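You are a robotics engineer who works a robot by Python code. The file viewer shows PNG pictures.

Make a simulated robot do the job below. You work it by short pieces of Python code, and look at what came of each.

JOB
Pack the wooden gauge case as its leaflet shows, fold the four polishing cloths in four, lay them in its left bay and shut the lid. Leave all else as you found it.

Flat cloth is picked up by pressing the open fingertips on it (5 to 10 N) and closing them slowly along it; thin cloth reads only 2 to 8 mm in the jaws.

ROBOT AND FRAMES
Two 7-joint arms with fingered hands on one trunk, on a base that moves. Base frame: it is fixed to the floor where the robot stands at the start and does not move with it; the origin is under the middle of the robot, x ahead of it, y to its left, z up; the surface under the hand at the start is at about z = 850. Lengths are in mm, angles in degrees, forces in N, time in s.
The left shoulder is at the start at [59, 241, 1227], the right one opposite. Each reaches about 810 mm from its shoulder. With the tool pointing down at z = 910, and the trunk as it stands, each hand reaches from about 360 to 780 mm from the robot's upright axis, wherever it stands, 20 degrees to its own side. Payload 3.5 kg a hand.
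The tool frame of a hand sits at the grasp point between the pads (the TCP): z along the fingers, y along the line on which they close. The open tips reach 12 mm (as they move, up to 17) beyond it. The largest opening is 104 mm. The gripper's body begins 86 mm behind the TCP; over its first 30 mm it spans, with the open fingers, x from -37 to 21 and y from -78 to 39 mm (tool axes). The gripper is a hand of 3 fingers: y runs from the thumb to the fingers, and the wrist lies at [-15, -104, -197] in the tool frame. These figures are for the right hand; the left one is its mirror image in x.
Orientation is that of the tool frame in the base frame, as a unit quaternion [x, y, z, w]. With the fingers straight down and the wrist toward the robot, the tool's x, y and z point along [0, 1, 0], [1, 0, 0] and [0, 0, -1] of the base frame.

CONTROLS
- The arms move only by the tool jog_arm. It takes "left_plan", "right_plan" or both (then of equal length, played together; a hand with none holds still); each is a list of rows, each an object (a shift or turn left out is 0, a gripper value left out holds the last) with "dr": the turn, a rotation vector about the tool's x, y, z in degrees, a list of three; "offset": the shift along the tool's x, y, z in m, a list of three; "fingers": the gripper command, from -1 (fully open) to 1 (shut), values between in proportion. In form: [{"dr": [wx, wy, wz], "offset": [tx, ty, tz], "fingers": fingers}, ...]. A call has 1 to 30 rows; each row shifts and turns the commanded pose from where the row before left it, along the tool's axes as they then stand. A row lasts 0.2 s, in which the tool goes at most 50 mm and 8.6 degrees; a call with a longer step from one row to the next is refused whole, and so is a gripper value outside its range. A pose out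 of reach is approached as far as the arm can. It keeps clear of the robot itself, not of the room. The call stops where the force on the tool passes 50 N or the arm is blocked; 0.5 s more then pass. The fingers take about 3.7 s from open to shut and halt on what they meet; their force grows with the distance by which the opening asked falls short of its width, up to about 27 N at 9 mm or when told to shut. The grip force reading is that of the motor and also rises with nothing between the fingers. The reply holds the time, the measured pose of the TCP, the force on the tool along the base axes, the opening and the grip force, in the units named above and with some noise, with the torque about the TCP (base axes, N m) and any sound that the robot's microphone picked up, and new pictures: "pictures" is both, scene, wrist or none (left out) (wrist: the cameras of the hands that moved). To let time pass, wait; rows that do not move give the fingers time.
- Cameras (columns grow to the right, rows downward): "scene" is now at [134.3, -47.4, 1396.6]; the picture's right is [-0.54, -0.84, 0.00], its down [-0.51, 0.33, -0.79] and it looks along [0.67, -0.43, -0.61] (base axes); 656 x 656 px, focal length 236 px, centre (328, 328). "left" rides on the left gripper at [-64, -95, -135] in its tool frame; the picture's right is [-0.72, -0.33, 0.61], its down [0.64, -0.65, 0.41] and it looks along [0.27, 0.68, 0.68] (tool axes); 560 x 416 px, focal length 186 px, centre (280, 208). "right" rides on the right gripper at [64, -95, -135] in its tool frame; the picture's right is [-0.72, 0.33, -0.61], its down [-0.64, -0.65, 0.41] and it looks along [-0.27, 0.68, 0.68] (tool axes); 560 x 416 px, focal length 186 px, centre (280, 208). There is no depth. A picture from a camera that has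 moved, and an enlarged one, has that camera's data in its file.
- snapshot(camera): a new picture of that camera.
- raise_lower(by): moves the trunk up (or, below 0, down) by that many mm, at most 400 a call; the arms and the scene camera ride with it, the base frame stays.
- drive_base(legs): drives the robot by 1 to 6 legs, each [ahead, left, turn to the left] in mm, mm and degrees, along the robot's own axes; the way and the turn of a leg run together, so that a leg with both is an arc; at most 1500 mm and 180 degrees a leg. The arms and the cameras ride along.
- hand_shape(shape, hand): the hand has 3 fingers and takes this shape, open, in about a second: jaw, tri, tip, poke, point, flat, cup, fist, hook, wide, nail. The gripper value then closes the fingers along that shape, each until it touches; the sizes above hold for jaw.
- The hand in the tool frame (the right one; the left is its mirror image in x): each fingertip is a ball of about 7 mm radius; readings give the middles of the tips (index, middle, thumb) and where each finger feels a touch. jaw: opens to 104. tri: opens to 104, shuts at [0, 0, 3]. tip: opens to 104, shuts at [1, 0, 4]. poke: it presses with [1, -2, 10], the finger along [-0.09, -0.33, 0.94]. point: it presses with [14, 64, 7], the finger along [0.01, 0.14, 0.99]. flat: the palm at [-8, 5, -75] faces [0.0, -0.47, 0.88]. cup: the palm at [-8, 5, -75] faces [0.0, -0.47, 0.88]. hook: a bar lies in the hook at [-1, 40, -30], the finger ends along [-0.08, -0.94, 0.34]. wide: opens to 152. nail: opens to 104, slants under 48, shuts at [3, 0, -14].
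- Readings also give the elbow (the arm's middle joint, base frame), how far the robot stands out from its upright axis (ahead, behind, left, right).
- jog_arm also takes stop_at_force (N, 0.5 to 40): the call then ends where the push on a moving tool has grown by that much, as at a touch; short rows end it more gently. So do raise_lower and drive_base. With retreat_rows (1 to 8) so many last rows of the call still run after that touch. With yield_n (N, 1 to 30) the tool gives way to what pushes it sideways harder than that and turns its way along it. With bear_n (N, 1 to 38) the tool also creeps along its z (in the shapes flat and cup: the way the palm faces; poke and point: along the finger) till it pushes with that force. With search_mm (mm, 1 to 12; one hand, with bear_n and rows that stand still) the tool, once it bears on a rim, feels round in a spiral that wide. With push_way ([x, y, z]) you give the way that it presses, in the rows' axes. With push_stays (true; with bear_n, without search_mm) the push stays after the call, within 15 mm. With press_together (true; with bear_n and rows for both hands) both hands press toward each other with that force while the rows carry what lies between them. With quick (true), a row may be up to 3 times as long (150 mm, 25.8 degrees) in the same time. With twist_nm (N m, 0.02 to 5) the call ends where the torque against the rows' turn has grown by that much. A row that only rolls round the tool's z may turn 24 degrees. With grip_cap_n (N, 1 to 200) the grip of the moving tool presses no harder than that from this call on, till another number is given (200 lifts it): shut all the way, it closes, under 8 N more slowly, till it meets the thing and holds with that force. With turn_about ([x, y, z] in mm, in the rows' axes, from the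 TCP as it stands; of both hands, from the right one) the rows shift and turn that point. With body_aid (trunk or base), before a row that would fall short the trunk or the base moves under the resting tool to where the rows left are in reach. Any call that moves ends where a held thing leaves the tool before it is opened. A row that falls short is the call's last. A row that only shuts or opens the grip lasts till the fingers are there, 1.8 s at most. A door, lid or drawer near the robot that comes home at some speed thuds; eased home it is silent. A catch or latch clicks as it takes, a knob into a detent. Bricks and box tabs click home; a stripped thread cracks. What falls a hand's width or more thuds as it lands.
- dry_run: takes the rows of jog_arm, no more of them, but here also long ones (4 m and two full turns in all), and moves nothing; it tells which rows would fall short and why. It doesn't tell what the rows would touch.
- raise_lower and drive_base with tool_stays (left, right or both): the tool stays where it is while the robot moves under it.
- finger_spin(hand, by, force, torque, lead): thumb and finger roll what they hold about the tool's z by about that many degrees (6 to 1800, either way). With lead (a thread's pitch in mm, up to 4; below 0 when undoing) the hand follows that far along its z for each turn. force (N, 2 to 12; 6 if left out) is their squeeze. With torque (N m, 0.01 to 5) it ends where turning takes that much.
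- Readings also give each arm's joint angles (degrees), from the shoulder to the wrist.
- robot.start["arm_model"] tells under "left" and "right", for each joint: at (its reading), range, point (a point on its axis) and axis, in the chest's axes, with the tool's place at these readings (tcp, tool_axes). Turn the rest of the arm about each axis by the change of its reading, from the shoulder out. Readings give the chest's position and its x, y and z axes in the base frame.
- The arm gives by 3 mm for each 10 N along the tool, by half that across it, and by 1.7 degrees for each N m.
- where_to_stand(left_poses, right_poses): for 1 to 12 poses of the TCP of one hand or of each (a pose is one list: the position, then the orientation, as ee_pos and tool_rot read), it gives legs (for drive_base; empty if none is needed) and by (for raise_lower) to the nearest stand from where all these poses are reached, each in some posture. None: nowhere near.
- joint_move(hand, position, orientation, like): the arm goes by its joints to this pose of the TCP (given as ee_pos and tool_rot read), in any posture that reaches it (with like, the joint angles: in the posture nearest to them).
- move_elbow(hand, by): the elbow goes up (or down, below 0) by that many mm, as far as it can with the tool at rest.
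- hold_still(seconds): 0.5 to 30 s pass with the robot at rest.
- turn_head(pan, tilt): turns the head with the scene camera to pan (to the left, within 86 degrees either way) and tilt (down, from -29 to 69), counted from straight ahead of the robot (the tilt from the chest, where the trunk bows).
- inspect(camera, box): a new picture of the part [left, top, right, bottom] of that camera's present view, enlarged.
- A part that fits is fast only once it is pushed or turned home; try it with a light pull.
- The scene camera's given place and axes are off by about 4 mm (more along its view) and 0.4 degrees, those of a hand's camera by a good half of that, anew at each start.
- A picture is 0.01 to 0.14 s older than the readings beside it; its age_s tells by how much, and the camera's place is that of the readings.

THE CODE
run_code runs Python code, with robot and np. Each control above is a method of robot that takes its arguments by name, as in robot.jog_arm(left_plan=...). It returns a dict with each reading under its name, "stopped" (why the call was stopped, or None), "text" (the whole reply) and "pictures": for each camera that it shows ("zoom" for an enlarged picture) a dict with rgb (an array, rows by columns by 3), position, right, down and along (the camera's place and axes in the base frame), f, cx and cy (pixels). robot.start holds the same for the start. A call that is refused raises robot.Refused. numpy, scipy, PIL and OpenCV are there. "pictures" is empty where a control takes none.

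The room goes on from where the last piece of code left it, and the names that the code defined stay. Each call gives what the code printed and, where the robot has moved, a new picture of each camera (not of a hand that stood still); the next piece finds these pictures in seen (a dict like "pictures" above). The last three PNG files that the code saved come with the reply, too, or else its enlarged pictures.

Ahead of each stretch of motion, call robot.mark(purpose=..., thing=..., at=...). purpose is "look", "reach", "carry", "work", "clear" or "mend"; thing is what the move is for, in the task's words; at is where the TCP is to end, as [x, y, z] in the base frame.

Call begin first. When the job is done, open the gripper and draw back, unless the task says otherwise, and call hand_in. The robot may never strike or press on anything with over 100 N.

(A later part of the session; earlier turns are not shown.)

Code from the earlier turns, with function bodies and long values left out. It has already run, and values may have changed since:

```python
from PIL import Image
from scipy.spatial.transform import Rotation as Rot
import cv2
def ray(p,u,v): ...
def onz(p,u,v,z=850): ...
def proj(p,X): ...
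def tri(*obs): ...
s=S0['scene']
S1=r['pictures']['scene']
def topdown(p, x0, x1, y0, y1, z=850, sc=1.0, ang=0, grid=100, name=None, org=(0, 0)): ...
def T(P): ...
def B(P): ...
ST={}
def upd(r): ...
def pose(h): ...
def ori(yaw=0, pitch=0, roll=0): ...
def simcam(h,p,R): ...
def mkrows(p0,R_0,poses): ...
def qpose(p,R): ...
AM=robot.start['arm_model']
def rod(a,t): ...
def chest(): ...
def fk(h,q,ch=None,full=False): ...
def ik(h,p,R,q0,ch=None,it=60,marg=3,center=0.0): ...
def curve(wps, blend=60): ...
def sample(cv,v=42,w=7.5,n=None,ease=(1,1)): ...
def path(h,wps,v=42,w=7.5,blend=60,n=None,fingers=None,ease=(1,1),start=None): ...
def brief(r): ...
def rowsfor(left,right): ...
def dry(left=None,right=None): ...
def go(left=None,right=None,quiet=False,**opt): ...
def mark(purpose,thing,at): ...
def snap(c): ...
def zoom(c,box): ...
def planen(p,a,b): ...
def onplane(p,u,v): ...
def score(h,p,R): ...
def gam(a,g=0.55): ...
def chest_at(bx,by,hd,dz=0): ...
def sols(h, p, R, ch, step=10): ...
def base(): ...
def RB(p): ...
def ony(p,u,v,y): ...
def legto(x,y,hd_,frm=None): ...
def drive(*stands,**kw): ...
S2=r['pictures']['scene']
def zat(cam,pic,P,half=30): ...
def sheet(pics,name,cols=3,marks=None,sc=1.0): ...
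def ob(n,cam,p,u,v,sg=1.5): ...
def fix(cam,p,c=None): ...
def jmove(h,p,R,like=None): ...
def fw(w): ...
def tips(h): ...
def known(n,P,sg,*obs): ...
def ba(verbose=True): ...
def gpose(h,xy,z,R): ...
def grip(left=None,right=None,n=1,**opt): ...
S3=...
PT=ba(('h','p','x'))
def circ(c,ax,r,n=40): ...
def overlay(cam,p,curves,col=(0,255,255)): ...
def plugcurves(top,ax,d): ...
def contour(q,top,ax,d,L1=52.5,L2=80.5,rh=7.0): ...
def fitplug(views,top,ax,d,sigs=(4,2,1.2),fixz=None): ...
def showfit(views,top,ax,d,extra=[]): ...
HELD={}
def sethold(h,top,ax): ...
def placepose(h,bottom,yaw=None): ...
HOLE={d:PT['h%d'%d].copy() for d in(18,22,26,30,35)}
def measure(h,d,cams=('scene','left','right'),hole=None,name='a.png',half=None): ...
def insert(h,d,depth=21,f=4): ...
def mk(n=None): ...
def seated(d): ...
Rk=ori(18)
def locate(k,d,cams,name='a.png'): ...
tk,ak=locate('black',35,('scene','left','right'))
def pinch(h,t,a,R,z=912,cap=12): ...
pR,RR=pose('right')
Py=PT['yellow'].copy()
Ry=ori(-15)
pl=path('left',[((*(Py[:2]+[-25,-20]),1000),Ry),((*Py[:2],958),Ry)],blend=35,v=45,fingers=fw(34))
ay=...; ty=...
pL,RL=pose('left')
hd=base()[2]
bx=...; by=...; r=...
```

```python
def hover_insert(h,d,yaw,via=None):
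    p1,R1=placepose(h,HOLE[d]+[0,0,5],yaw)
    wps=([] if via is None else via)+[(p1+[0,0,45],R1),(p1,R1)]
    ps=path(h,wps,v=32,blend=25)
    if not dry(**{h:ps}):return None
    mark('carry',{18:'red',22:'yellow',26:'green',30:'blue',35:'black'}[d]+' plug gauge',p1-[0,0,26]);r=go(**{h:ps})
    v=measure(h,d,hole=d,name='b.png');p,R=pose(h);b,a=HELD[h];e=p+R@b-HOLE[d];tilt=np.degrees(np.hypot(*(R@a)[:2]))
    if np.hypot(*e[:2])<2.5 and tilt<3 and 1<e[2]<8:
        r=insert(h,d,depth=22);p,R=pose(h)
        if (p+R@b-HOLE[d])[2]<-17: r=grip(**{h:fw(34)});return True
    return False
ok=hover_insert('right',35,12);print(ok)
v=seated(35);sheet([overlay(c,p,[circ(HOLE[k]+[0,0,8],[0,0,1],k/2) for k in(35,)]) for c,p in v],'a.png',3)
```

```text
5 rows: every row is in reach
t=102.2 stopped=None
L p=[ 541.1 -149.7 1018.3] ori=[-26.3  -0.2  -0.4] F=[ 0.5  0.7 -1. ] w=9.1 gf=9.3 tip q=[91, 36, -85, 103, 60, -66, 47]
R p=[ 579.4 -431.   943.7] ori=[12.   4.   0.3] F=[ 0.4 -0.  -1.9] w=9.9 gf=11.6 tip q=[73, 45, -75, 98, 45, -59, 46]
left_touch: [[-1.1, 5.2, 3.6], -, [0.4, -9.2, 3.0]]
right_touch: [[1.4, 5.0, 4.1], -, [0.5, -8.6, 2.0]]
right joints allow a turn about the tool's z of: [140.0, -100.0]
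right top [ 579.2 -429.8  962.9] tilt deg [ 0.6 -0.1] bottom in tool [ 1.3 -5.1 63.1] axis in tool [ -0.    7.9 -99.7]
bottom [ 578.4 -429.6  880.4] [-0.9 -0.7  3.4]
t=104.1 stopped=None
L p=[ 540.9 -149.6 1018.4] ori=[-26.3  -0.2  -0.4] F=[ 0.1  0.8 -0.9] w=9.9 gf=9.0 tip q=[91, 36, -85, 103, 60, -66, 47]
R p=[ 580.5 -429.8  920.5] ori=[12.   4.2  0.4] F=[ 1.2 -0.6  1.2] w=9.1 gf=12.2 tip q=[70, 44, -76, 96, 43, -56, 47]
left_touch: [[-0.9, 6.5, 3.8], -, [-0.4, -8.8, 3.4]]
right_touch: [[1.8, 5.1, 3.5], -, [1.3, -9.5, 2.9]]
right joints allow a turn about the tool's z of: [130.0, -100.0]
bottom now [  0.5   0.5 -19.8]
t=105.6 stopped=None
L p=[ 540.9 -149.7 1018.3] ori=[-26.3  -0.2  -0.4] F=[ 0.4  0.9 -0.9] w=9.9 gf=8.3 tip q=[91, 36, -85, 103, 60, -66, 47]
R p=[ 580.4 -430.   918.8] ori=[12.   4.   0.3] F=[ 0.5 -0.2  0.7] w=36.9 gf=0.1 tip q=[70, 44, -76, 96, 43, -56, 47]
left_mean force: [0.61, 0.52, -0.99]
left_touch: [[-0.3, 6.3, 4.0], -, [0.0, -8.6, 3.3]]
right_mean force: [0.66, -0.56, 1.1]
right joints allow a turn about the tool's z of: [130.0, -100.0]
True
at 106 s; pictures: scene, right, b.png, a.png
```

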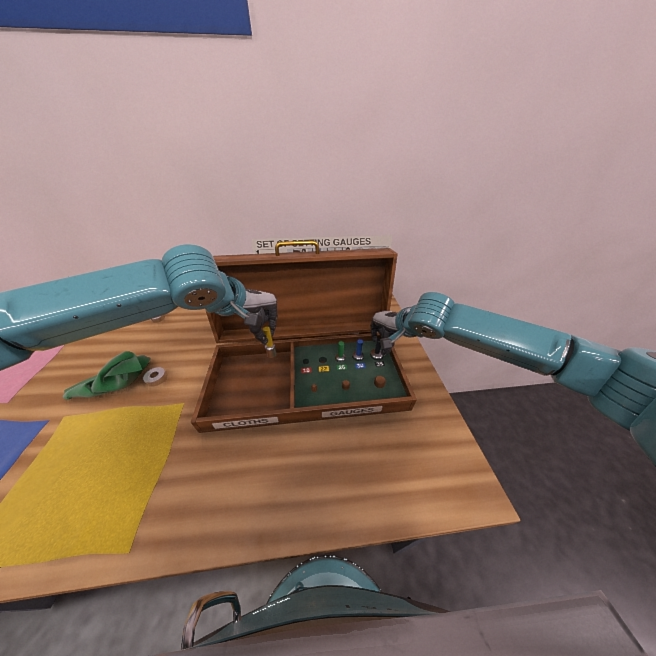

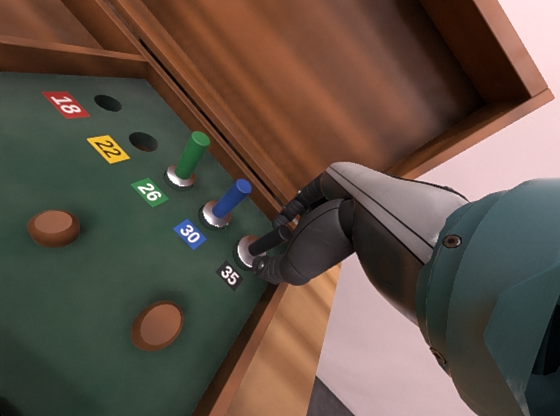

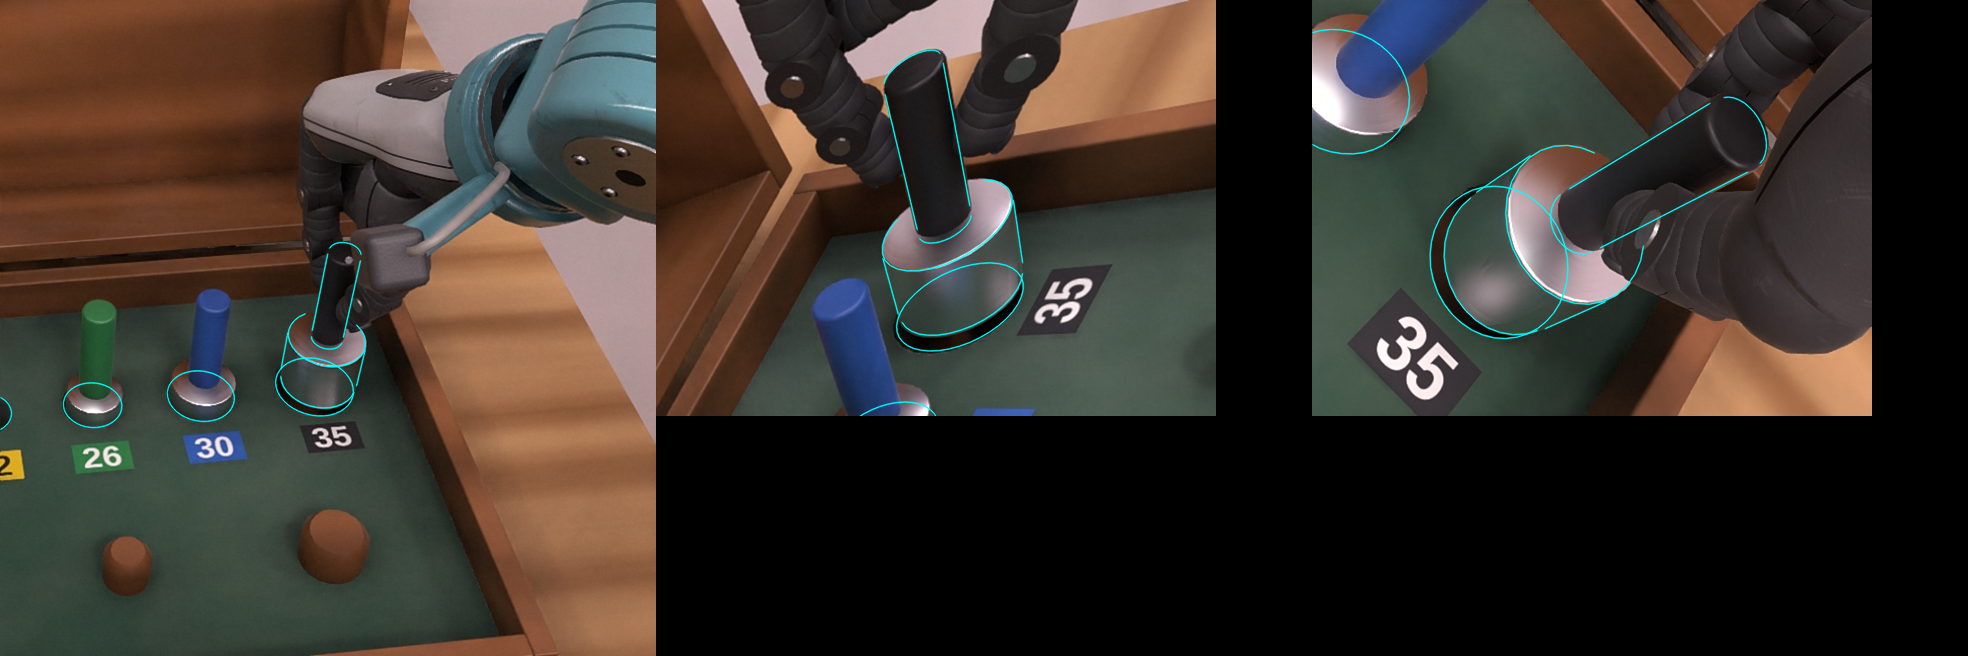

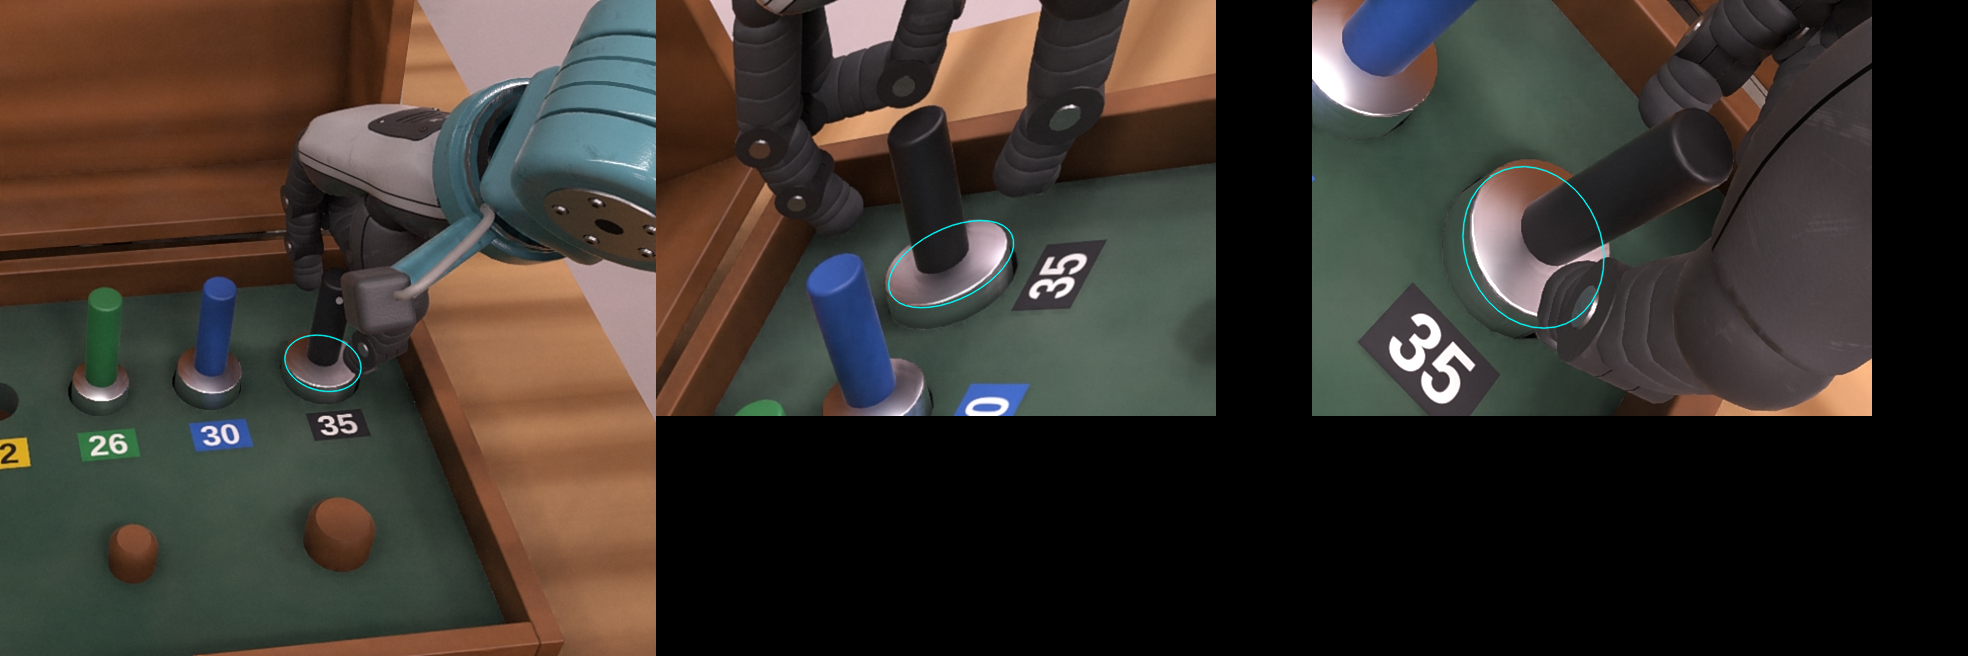

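```python
pR,RR=pose('right');mark('clear','black plug gauge',(530,-440,1010))
r=go(right=path('right',[(pR+[0,0,65],RR),((530,-440,1010),ori(25))],blend=25,v=34),quiet=True)
ok=hover_insert('left',22,-18);print(ok)
v=seated(22);sheet([overlay(c,p,[circ(HOLE[k]+[0,0,8],[0,0,1],k/2) for k in(22,35)]) for c,p in v],'a.png',3)
```

```text
8 rows: every row is in reach
t=109.3 stopped=None
L p=[ 577.  -275.   944.7] ori=[-17.7   1.6  -0.1] F=[ 0.1  0.2 -0.8] w=9.9 gf=8.5 tip q=[84, 9, -89, 78, 45, -64, 62]
R p=[ 530.3 -439.8 1010.3] ori=[25.   0.1  0.2] F=[ 0.4 -0.  -0.5] w=37.2 gf=0.1 tip q=[80, 53, -73, 108, 64, -64, 30]
left_touch: [[-0.9, 6.9, 4.7], -, [0.0, -9.2, 2.2]]
left joints allow a turn about the tool's z of: [80.0, -70.0]
left top [ 579.4 -275.2  964.3] tilt deg [1.9 0.5] bottom in tool [-0.8 -1.7 62.8] axis in tool [  1.6   5.6 -99.8]
bottom [ 576.8 -275.8  881.9] [-1.5 -1.2  4.5]
t=111.5 stopped=None
L p=[ 578.5 -273.4  918.7] ori=[-17.7   1.7  -0.1] F=[ 0.4  0.5 -0.1] w=9.9 gf=9.1 tip q=[81, 9, -90, 76, 42, -62, 62]
R p=[ 530.2 -439.9 1010.3] ori=[25.   0.1  0.2] F=[ 0.4 -0.  -0.3] w=37.2 gf=0.0 tip q=[80, 53, -73, 108, 64, -64, 30]
left_touch: [[-1.1, 5.7, 3.5], -, [-0.3, -9.7, 3.8]]
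left joints allow a turn about the tool's z of: [80.0, -70.0]
bottom now [  0.2   0.3 -21.6]
t=112.9 stopped=None
L p=[ 578.6 -273.3  918.6] ori=[-17.7   1.6  -0.1] F=[ 0.6  0.4 -0.4] w=33.1 gf=0.0 tip q=[81, 9, -90, 76, 42, -62, 62]
R p=[ 530.3 -439.8 1010.3] ori=[25.   0.1  0.2] F=[ 0.4  0.1 -0.3] w=37.2 gf=0.0 tip q=[80, 53, -73, 108, 64, -64, 30]
left_mean force: [0.56, 0.28, -0.05]
right_mean force: [0.51, -0.17, -0.24]
left joints allow a turn about the tool's z of: [80.0, -70.0]
True
at 113 s; pictures: scene, right, left, b.png, a.png
```

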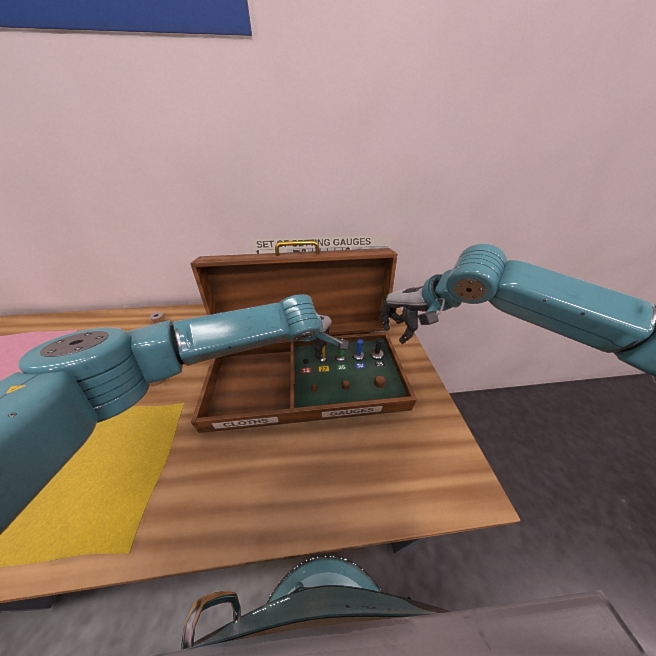

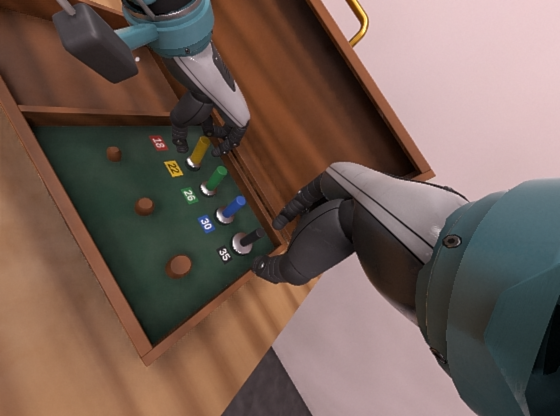

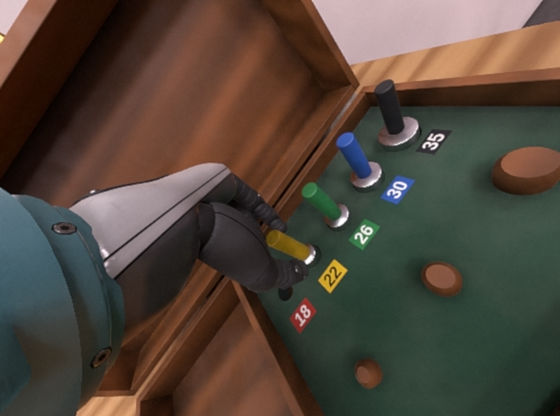

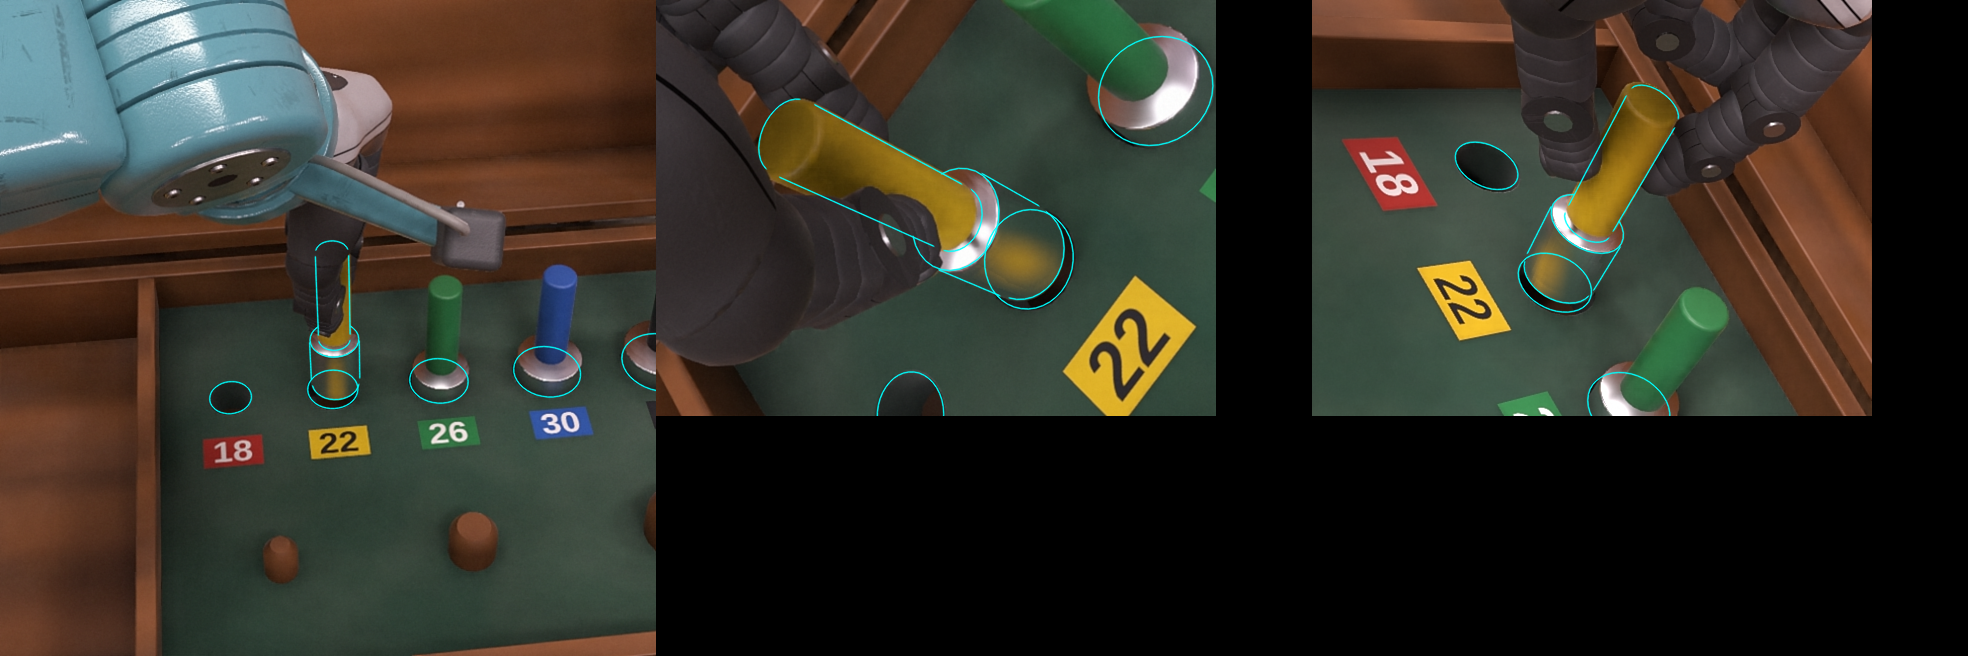

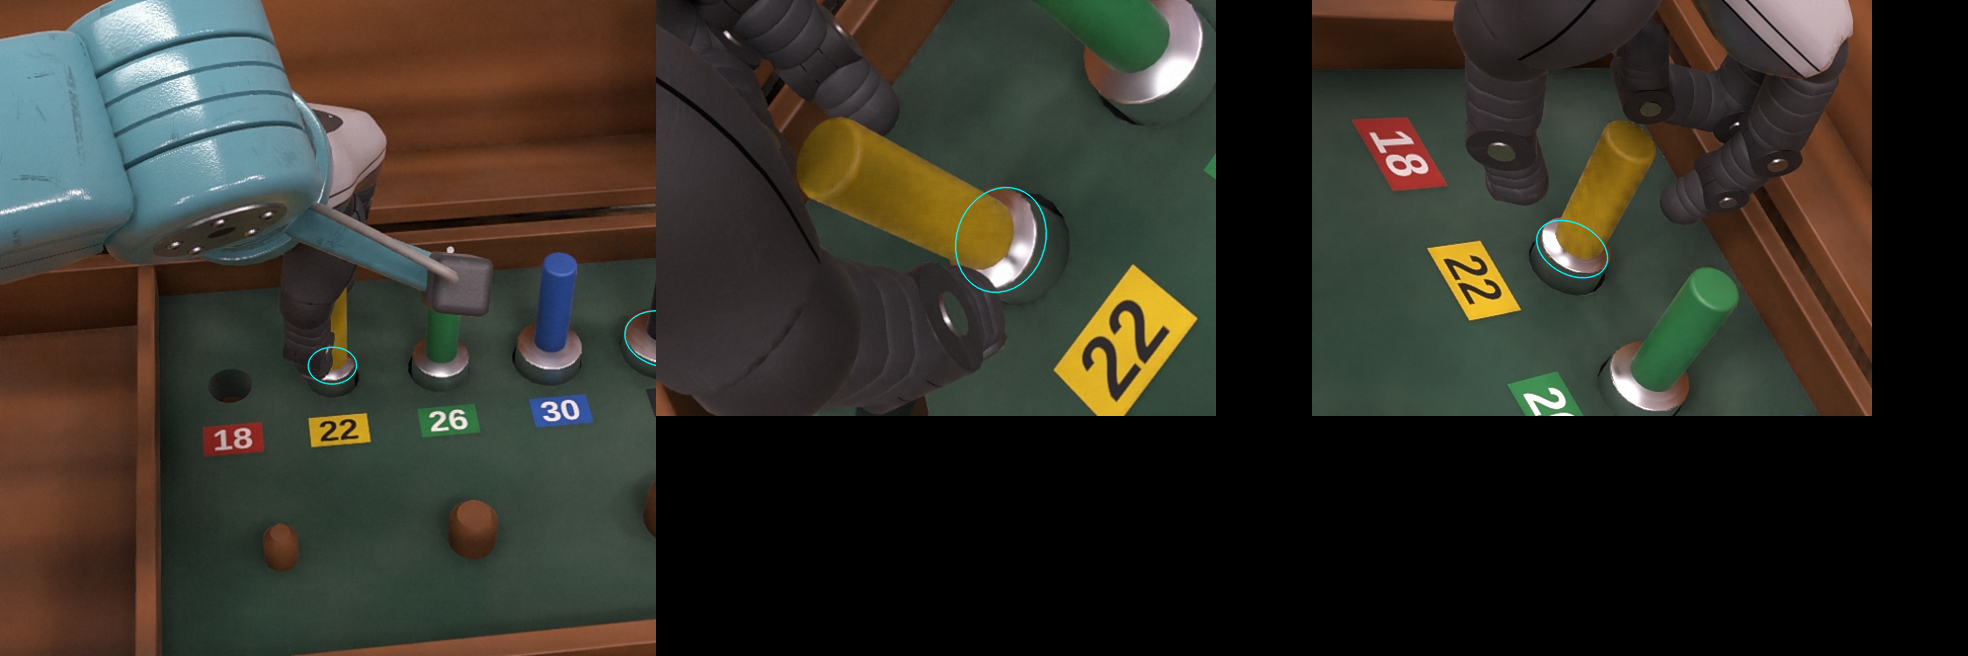

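```python
def caps(h,P,R,pts=None,axs=None,op=17):
    sx=1 if h=='right' else -1
    C=[((0,op+7,3),(6,op+28,-30),11,'index'),((0,op+28,-30),(-2,38,-85),18,'fingers'),((-2,25,-90),(-8,-45,-125),30,'palm'),
       ((0,-op-7,3),(0,-op-24,-35),12,'thumb'),((0,-op-24,-35),(0,-30,-80),20,'thumb2'),((-15,-62,-141),(-15,-80,-165),42,'flange'),
       ((69,-107,-147),(66,-100,-140),22,'cam'),((15,-90,-160),(66,-107,-150),12,'bracket')]
    out=[(P+R@(np.array(a,float)*[sx,1,1]),P+R@(np.array(b,float)*[sx,1,1]),r,n) for a,b,r,n in C]
    if pts is not None:
        out+=[(pts[5]-axs[5]*22,pts[5]+axs[5]*22,52,'wrist'),(pts[5],pts[4],45,'forearm'),(pts[4],pts[3],52,'elbow'),(pts[3],pts[1],55,'upper')]
    return out
def boxd(c,Rb,half): return lambda X: np.linalg.norm(np.maximum(np.abs((X-c)@Rb)-half,0),axis=-1)
Rl=Rot.from_euler('y',11,degrees=True).as_matrix()
OB={'lid':boxd(np.array([697,-221,1011.]),Rl,np.array([30,245,115.])),'case':boxd(np.array([528,-221,874.]),np.eye(3),np.array([116,245,24.])),
    'leaflet':boxd(np.array([790,-301,990.]),Rot.from_euler('y',29.5,degrees=True).as_matrix(),np.array([3,210,146.])),
    'wall':lambda X:918-X[...,0],'table':lambda X:X[...,2]-850}
def clear(h,P,R,q=None,ch=None,skip=(),op=17):
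    pts=axs=None
    if q is not None: _,_,pts,axs=fk(h,q,ch,True)
    best=(1e9,'')
    for a,b,r_,n in caps(h,P,R,pts,axs,op):
        X=a+np.linspace(0,1,9)[:,None]*(b-a)
        for k,f in OB.items():
            if (n,k) in skip:continue
            d=f(X).min()-r_
            if d<best[0]:best=(round(float(d),1),n+'/'+k)
    return best
def ikpref(h,p,R,ch,j3=-75):
    q,e1,e2=ik(h,p,R,[75,45,j3,60,60,-55,20],ch,it=80);return q,e1
def wristd(h,p,R,ch):
    sh=ch[0]+ch[1]@AM[h]['point'][1];return np.linalg.norm(p+R@[-15 if h=='right' else 15,-104,-197]-sh)
Pr=np.array([842,-35,914.]);res=[]
for h,hds in(('right',(45,55)),('left',(-45,-55))):
  for hd_ in hds:
    for by in((240,300,360) if h=='right' else(-60,0,60)):
        ch=chest_at(-12,by,hd_)
        for yaw in(-30,-20,-10,0,10):
            for roll in(-30,-40,-50,-60):
                R=ori(yaw,0,roll);wd=wristd(h,Pr,R,ch)
                if wd>576:continue
                q,e=ikpref(h,Pr,R,ch)
                if e<1:res.append((clear(h,Pr,R,q,ch),h,hd_,by,yaw,roll,round(wd),np.round(q).astype(int).tolist()))
res.sort(key=lambda x:-x[0][0])
for x in res[:20]:print(x)
print([x for x in res if x[1]=='left'][:3])
```

```text
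((13.7, 'flange/lid'), 'right', 45, 300, 10, -60, 551, [64, 72, -90, 50, 21, -52, 40])
((13.7, 'flange/lid'), 'right', 45, 360, 10, -60, 561, [60, 74, -91, 43, 23, -42, 40])
((13.7, 'flange/lid'), 'right', 55, 240, 10, -60, 531, [59, 82, -93, 60, 25, -57, 49])
((13.7, 'flange/lid'), 'right', 55, 300, 10, -60, 540, [56, 86, -97, 56, 26, -48, 52])
((13.7, 'flange/lid'), 'right', 55, 360, 10, -60, 555, [53, 86, -103, 47, 29, -37, 55])
((13.0, 'fingers/wall'), 'right', 45, 240, 0, -60, 571, [69, 57, -91, 35, 26, -62, 37])
((13.0, 'fingers/wall'), 'right', 45, 300, 0, -50, 567, [66, 68, -86, 39, 34, -52, 34])
((13.0, 'fingers/wall'), 'right', 45, 300, 0, -60, 573, [66, 62, -90, 33, 27, -55, 36])
((13.0, 'fingers/wall'), 'right', 55, 240, 0, -60, 555, [61, 75, -92, 47, 31, -62, 44])
((13.0, 'fingers/wall'), 'right', 55, 300, 0, -50, 556, [58, 83, -92, 47, 42, -48, 43])
((13.0, 'fingers/wall'), 'right', 55, 300, 0, -60, 561, [57, 78, -94, 43, 35, -53, 45])
((13.0, 'fingers/wall'), 'right', 55, 360, 0, -50, 570, [54, 83, -97, 36, 53, -36, 38])
((13.0, 'fingers/wall'), 'right', 55, 360, 0, -60, 573, [53, 78, -99, 33, 43, -41, 43])
((12.5, 'forearm/lid'), 'right', 45, 240, 10, -60, 546, [67, 67, -91, 52, 20, -60, 40])
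((11.2, 'forearm/lid'), 'right', 55, 240, 0, -50, 547, [61, 80, -89, 52, 37, -57, 44])
((10.5, 'forearm/lid'), 'right', 45, 240, 0, -50, 563, [70, 63, -87, 42, 31, -60, 37])
((10.3, 'fingers/wall'), 'right', 55, 300, -10, -40, 571, [59, 80, -87, 35, 56, -48, 36])
((9.5, 'fingers/wall'), 'right', 55, 240, -10, -50, 571, [63, 71, -87, 35, 41, -61, 40])
((8.4, 'cam/lid'), 'left', -55, 0, 0, -60, 567, [25, 65, -24, 38, 156, -32, -21])
((8.4, 'cam/lid'), 'left', -55, 60, 0, -60, 564, [32, 60, -25, 41, 141, -26, -11])
[((8.4, 'cam/lid'), 'left', -55, 0, 0, -60, 567, [25, 65, -24, 38, 156, -32, -21]), ((8.4, 'cam/lid'), 'left', -55, 60, 0, -60, 564, [32, 60, -25, 41, 141, -26, -11]), ((-11.5, 'cam/lid'), 'left', -45, -60, 10, -60, 557, [32, 59, -26, 46, 135, -21, -4])]
at 113 s; pictures: none, as the robot has not moved
```

```python
X,e=tri((fix('scene',S2),335,79),(fix('scene',s),41,70),(fix('scene',S1),450,43));print('sign BL',T(X),e)
X,e=tri((fix('scene',S3),245,34),(fix('scene',s),333,84),(fix('scene',S2),555,88));print('sign BR',T(X),e)
def drawcaps(cam,p,hs=('left','right'),op=17):
    q=fix(cam,p);a=p['rgb'].copy()
    for h in hs:
        P,R=pose(h);_,_,pts,axs=fk(h,ST[h+'_joint angles'],None,True)
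        for A_,B_,r_,n in caps(h,P,R,pts,axs,op):
            pp=[]
            for c in(A_,B_):
                v_=c-T(q['position'])
                if v_@T(q['along'])<r_*1.5:break
                pp.append(proj(q,B(circ(c,v_,r_,24))))
            if len(pp)==2: cv2.polylines(a,[cv2.convexHull(np.vstack(pp).astype(np.int32))],True,(255,255,0),1)
    q['rgb']=a;return q
sheet([drawcaps('scene',zoom('scene',[370,220,540,390]),('right',)),drawcaps('right',zoom('right',[30,0,300,200]),('left',))],'a.png',2)
```

```text
sign BL [ 934.   431.9 1508.9] [1.2, 1.3, 1.1]
sign BR [ 935.3 -162.8 1509.1] [1.0, 1.4, 1.4]
at 113 s; pictures: a.png
```

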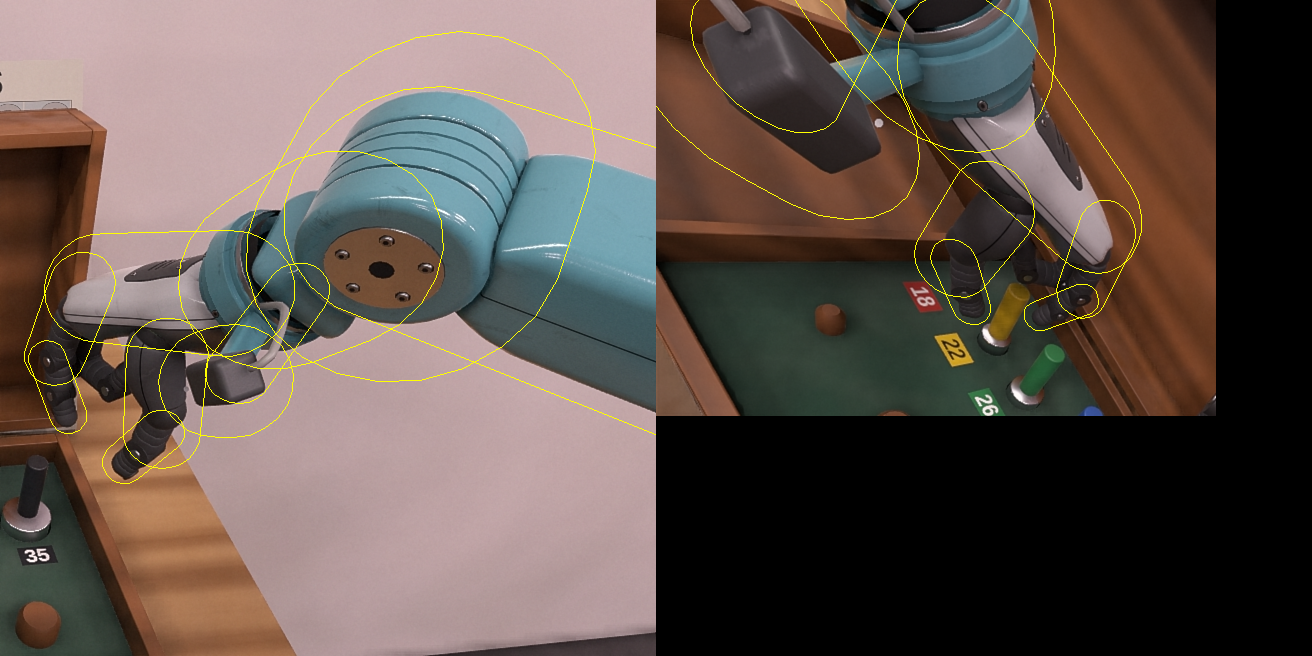

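```python
OB['wall']=lambda X:934-X[...,0]
pL,RL=pose('left');mark('clear','yellow plug gauge',RB((530,140,1015)))
r=go(left=path('left',[(pL+[0,0,75],RL),(RB((530,140,1015)),ori(-10))],blend=35),quiet=True)
r=upd(robot.hand_shape(shape='jaw',hand='left'))
mark('reach','red plug gauge',(842,-35,914))
r=drive((-14,285,0),(-14,285,50))
def checkpath(h,ps,op=17,skip=(),every=1):
    q=np.array(ST[h+'_joint angles']);out=[]
    for x in ps[::every]:
        q,e,_=ik(h,x[0],x[1],q);out.append((clear(h,x[0],x[1],q,None,skip,op),round(e,1)))
    print(min(out),'max ik err',max(o[1] for o in out),np.round(q));return out
Rr=ori(0,0,-52);Pr=np.array([842,-35,914.])
pr=path('right',[((790,190,1000),Rr),(Pr-Rr@[0,0,100]+[0,0,-10],Rr),(Pr-Rr@[0,0,42],Rr)],blend=50)
o=checkpath('right',pr+[[Pr,Rr]]);dry(right=pr+[[Pr,Rr]])
```

```text
t=121.0 stopped=None
L p=[ 218.   786.1 1015.4] ori=[40.6 -0.1  0.2] F=[-0.2  1.2 -0.2] w=98.0 gf=0.0 jaw q=[90, 41, -86, 111, 53, -74, 64]
R p=[ 480.4  570.4 1010.3] ori=[75.7  0.   0.3] F=[0.6 0.4 0.2] w=37.2 gf=0.1 tip q=[80, 53, -73, 108, 64, -64, 30]
base [-17.6 293.9  50.1]
((24.2, 'flange/lid'), np.float64(0.1)) max ik err 0.1 [ 64.  71. -90.  37.  37. -51.  36.]
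20 rows: every row is in reach
at 121 s; pictures: scene, right, left
```

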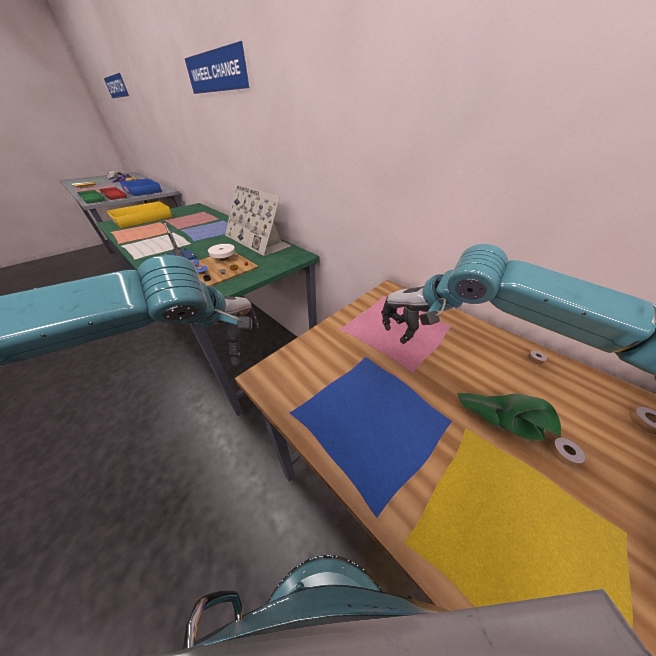

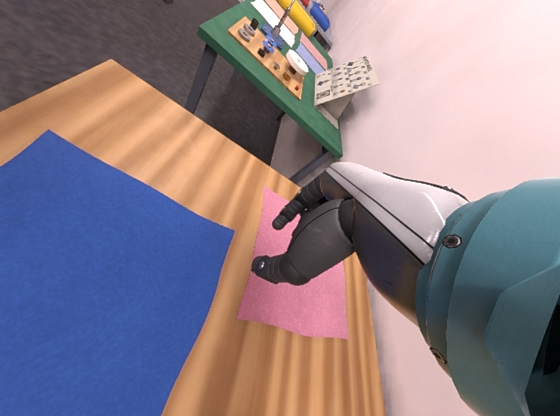

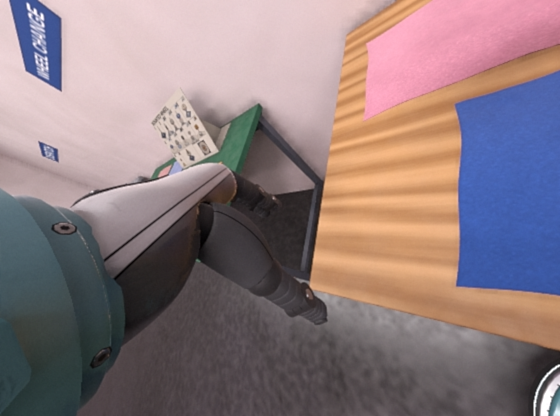

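```python
r=upd(robot.turn_head(pan=-60,tilt=38))
Z0=zat('scene',fix('scene',r['pictures']['scene']),(820,150,860),90)
r=go(right=pr)
P,R=pose('right');print(clear('right',P,R,ST['right_joint angles']),T(ST['right_elbow']))
tr_,ar_=locate('red',18,('right',))
Image.fromarray(Z0['rgb']).save('b.png')
```

```text
t=129.2 stopped=None
L p=[ 218.4  785.7 1015.5] ori=[40.6 -0.1  0.3] F=[-0.1  1.1 -0.4] w=98.0 gf=0.1 jaw q=[90, 41, -86, 111, 53, -74, 64]
R p=[841.9  -1.6 939.8] ori=[ -0.   -0.1 -52. ] F=[ 0.2 -0.  -1.5] w=36.9 gf=0.1 tip q=[67, 73, -84, 46, 32, -60, 35]
right joints allow a turn about the tool's z of: [30.0, -30.0]
(29.1, 'fingers/wall') [ 483.7   80.4 1173. ]
red [841.3 -34.6 932.6] [-0.2  0.1] mid [841.4 -34.7 891.6]
at 129 s; pictures: scene, right, a.png, b.png
```

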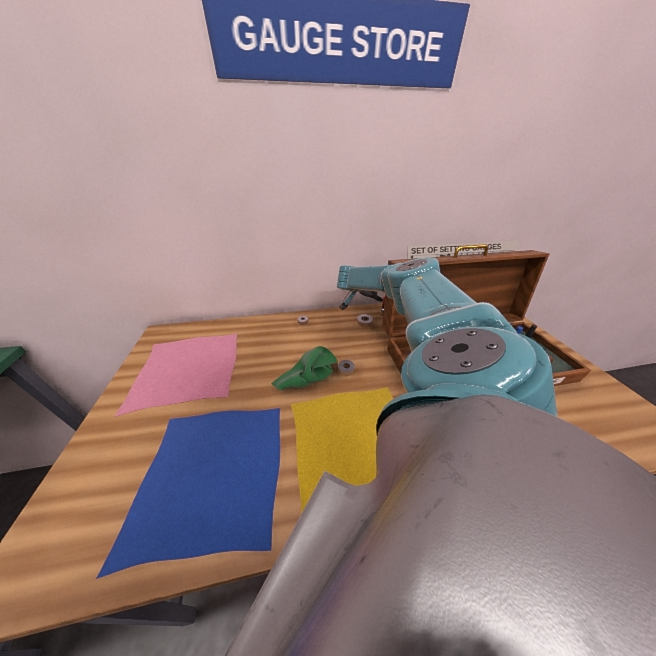

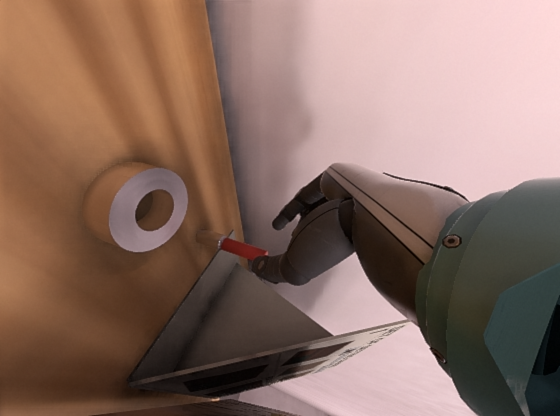

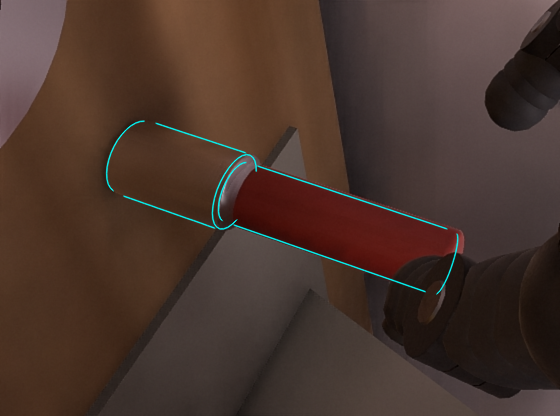

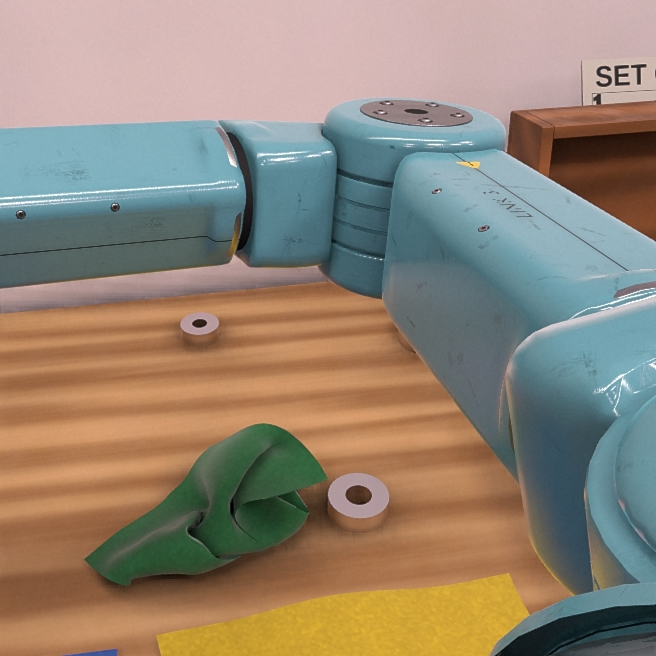

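```python
ZBig=zoom('right',[65,150,215,262])
c=np.array([841.6,-34.7,914.]);pg=c-Rr@[0.4,-1.0,3.5]
r=go(right=path('right',[(pg,Rr)],v=14,fingers=fw(27)),stop_at_force=8)
if not r['stopped']:
    r=grip(right=1,n=4,grip_cap_n=8);print(r['right_fingertips']);sethold('right',np.array([841.6,-34.7,932.5]),np.array([0,0,1.]))
    v=measure('right',18,cams=('right',))
Image.fromarray(ZBig['rgb']).save('b.png')
```

```text
t=133.5 stopped=None
L p=[ 218.5  785.7 1015.5] ori=[40.5 -0.1  0.3] F=[-0.2  1.1 -0.4] w=98.0 gf=0.1 jaw q=[90, 41, -86, 111, 53, -74, 64]
R p=[842.5 -32.2 916.5] ori=[ -0.   -0.1 -52. ] F=[ 0.5  0.6 -1.4] w=27.7 gf=0.1 tip q=[62, 71, -84, 38, 35, -52, 35]
right joints allow a turn about the tool's z of: [20.0, -20.0]
t=135.3 stopped=None
L p=[ 218.6  785.7 1015.5] ori=[40.5 -0.1  0.3] F=[-0.3  1.2 -0.3] w=98.0 gf=0.0 jaw q=[90, 41, -86, 111, 53, -74, 64]
R p=[842.6 -32.1 916.6] ori=[ -0.   -0.1 -52. ] F=[ 0.5  0.5 -1.3] w=11.8 gf=7.4 tip q=[62, 71, -84, 38, 35, -52, 35]
left_mean force: [0.23, 1.09, -0.42]
right_mean force: [0.59, 0.19, -1.28]
right_touch: [[1.3, 9.0, 2.7], -, [0.2, -6.0, 2.8]]
right joints allow a turn about the tool's z of: [20.0, -20.0]
[[-0.5, 13.2, 3.6], [-8.0, -4.7, -54.3], [0.2, -11.3, 3.5]]
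right top [841.6 -34.7 932.5] tilt deg [0. 0.] bottom in tool [50.8 -0.9 43.1] axis in tool [-78.8  -0.1 -61.6]
right top [854.4 -46.4 932.5] tilt deg [ 10.6 -11.9] bottom in tool [51.6 -3.4 36.9] axis in tool [-88.4  18.4 -42.9]
bottom [839.1 -29.3 853.2]
at 136 s; pictures: scene, right, a.png, b.png
```

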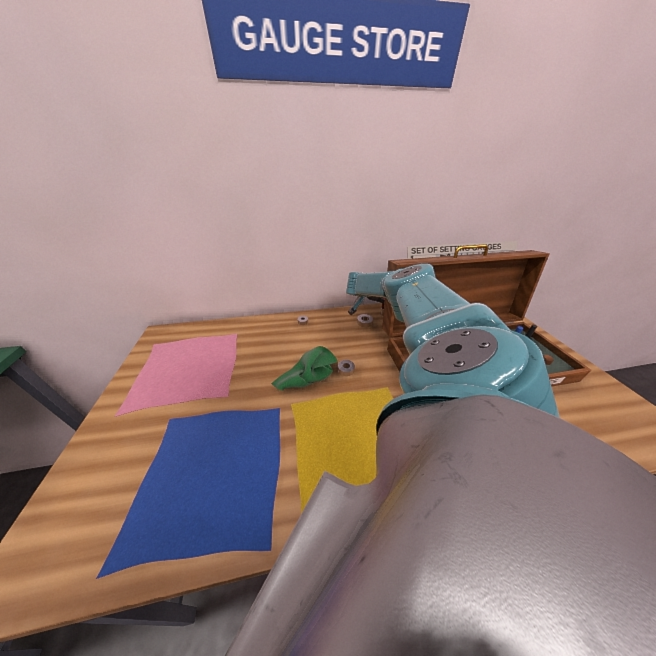

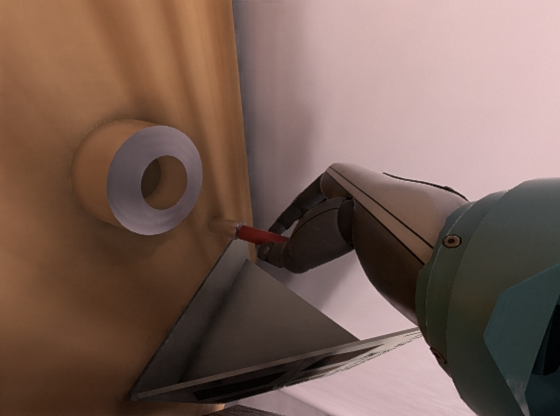

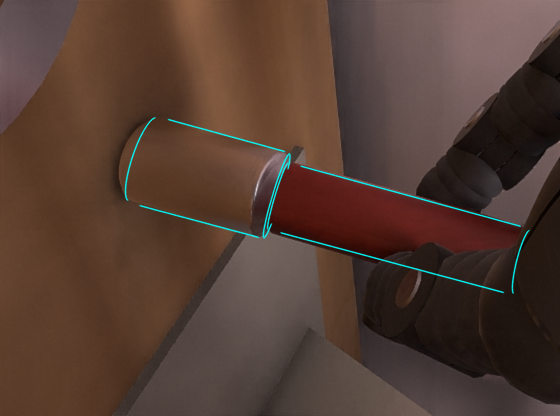

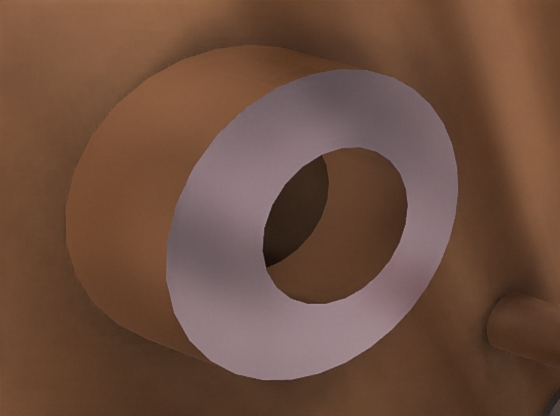

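```python
sethold('right',np.array([842.3,-34.7,932.5]),np.array([0,0,1.]))
pR,RR=pose('right');hd=base()[2]
Rc=ori(hd+35,0,-52);pc=RB((545,-110,1025))
pr=path('right',[(pR+[0,18,38],RR),((838,110,985),RR),((740,270,1025),ori(20,0,-52)),(pc,Rc)],blend=[0,20,50,80,0],v=36)
o=checkpath('right',pr,op=7)
if dry(right=pr):
    mark('carry','red plug gauge',(578,-228,920));r=go(right=pr);print(r['right_fingertips'])
    if not r['stopped']:
        bx,by,_=base();r=drive((bx,by,0),(0,-185,0))
        r=upd(robot.turn_head(pan=-5,tilt=42));print(r['right_fingertips'])
        v=measure('right',18)
```

```text
right top [842.3 -34.7 932.5] tilt deg [0. 0.] bottom in tool [50.8 -0.2 43.1] axis in tool [-78.8  -0.1 -61.6]
((29.5, 'flange/lid'), np.float64(0.0)) max ik err 0.2 [ 83.  22. -89. 110.  17. -99.  29.]
26 rows: every row is in reach
t=143.2 stopped=None
L p=[ 218.5  785.7 1015.6] ori=[40.5 -0.1  0.3] F=[0.2 0.8 0.4] w=98.0 gf=0.0 jaw q=[90, 41, -86, 111, 53, -74, 64]
R p=[ 415.8  640.2 1023. ] ori=[ 85.2  -0.2 -52.4] F=[ 1.4  0.3 -2.1] w=12.2 gf=8.4 tip q=[86, 22, -92, 110, 19, -98, 32]
right_touch: [[-0.4, 8.0, 3.1], -, [-0.2, -6.7, 2.7]]
right joints allow a turn about the tool's z of: [100.0, -150.0]
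[[-0.1, 11.9, 3.4], [-8.8, -2.4, -59.2], [0.2, -11.3, 3.5]]
t=148.5 stopped=None
L p=[ 529.7  -37.2 1015.6] ori=[-9.6 -0.1  0.3] F=[0.3 0.9 0.5] w=98.0 gf=0.1 jaw q=[90, 41, -86, 111, 53, -74, 64]
R p=[ 544.7 -281.9 1022.6] ori=[ 34.9  -0.1 -52.4] F=[ 1.2 -0.5 -1.8] w=11.8 gf=7.8 tip q=[86, 22, -92, 110, 19, -98, 32]
right_touch: [[1.0, 7.8, 3.3], -, [0.2, -6.6, 2.6]]
base [   2.  -170.7    0.3]
[[1.7, 13.1, 3.0], [-8.8, -2.4, -59.2], [0.2, -11.3, 3.5]]
right top [ 547.5 -281.6 1039.8] tilt deg [0.7 1.2] bottom in tool [50.2  0.8 41.8] axis in tool [-78.4   1.9 -62.1]
bottom [ 546.5 -283.4  957.4]
at 151 s; pictures: scene, right, left, a.png
```

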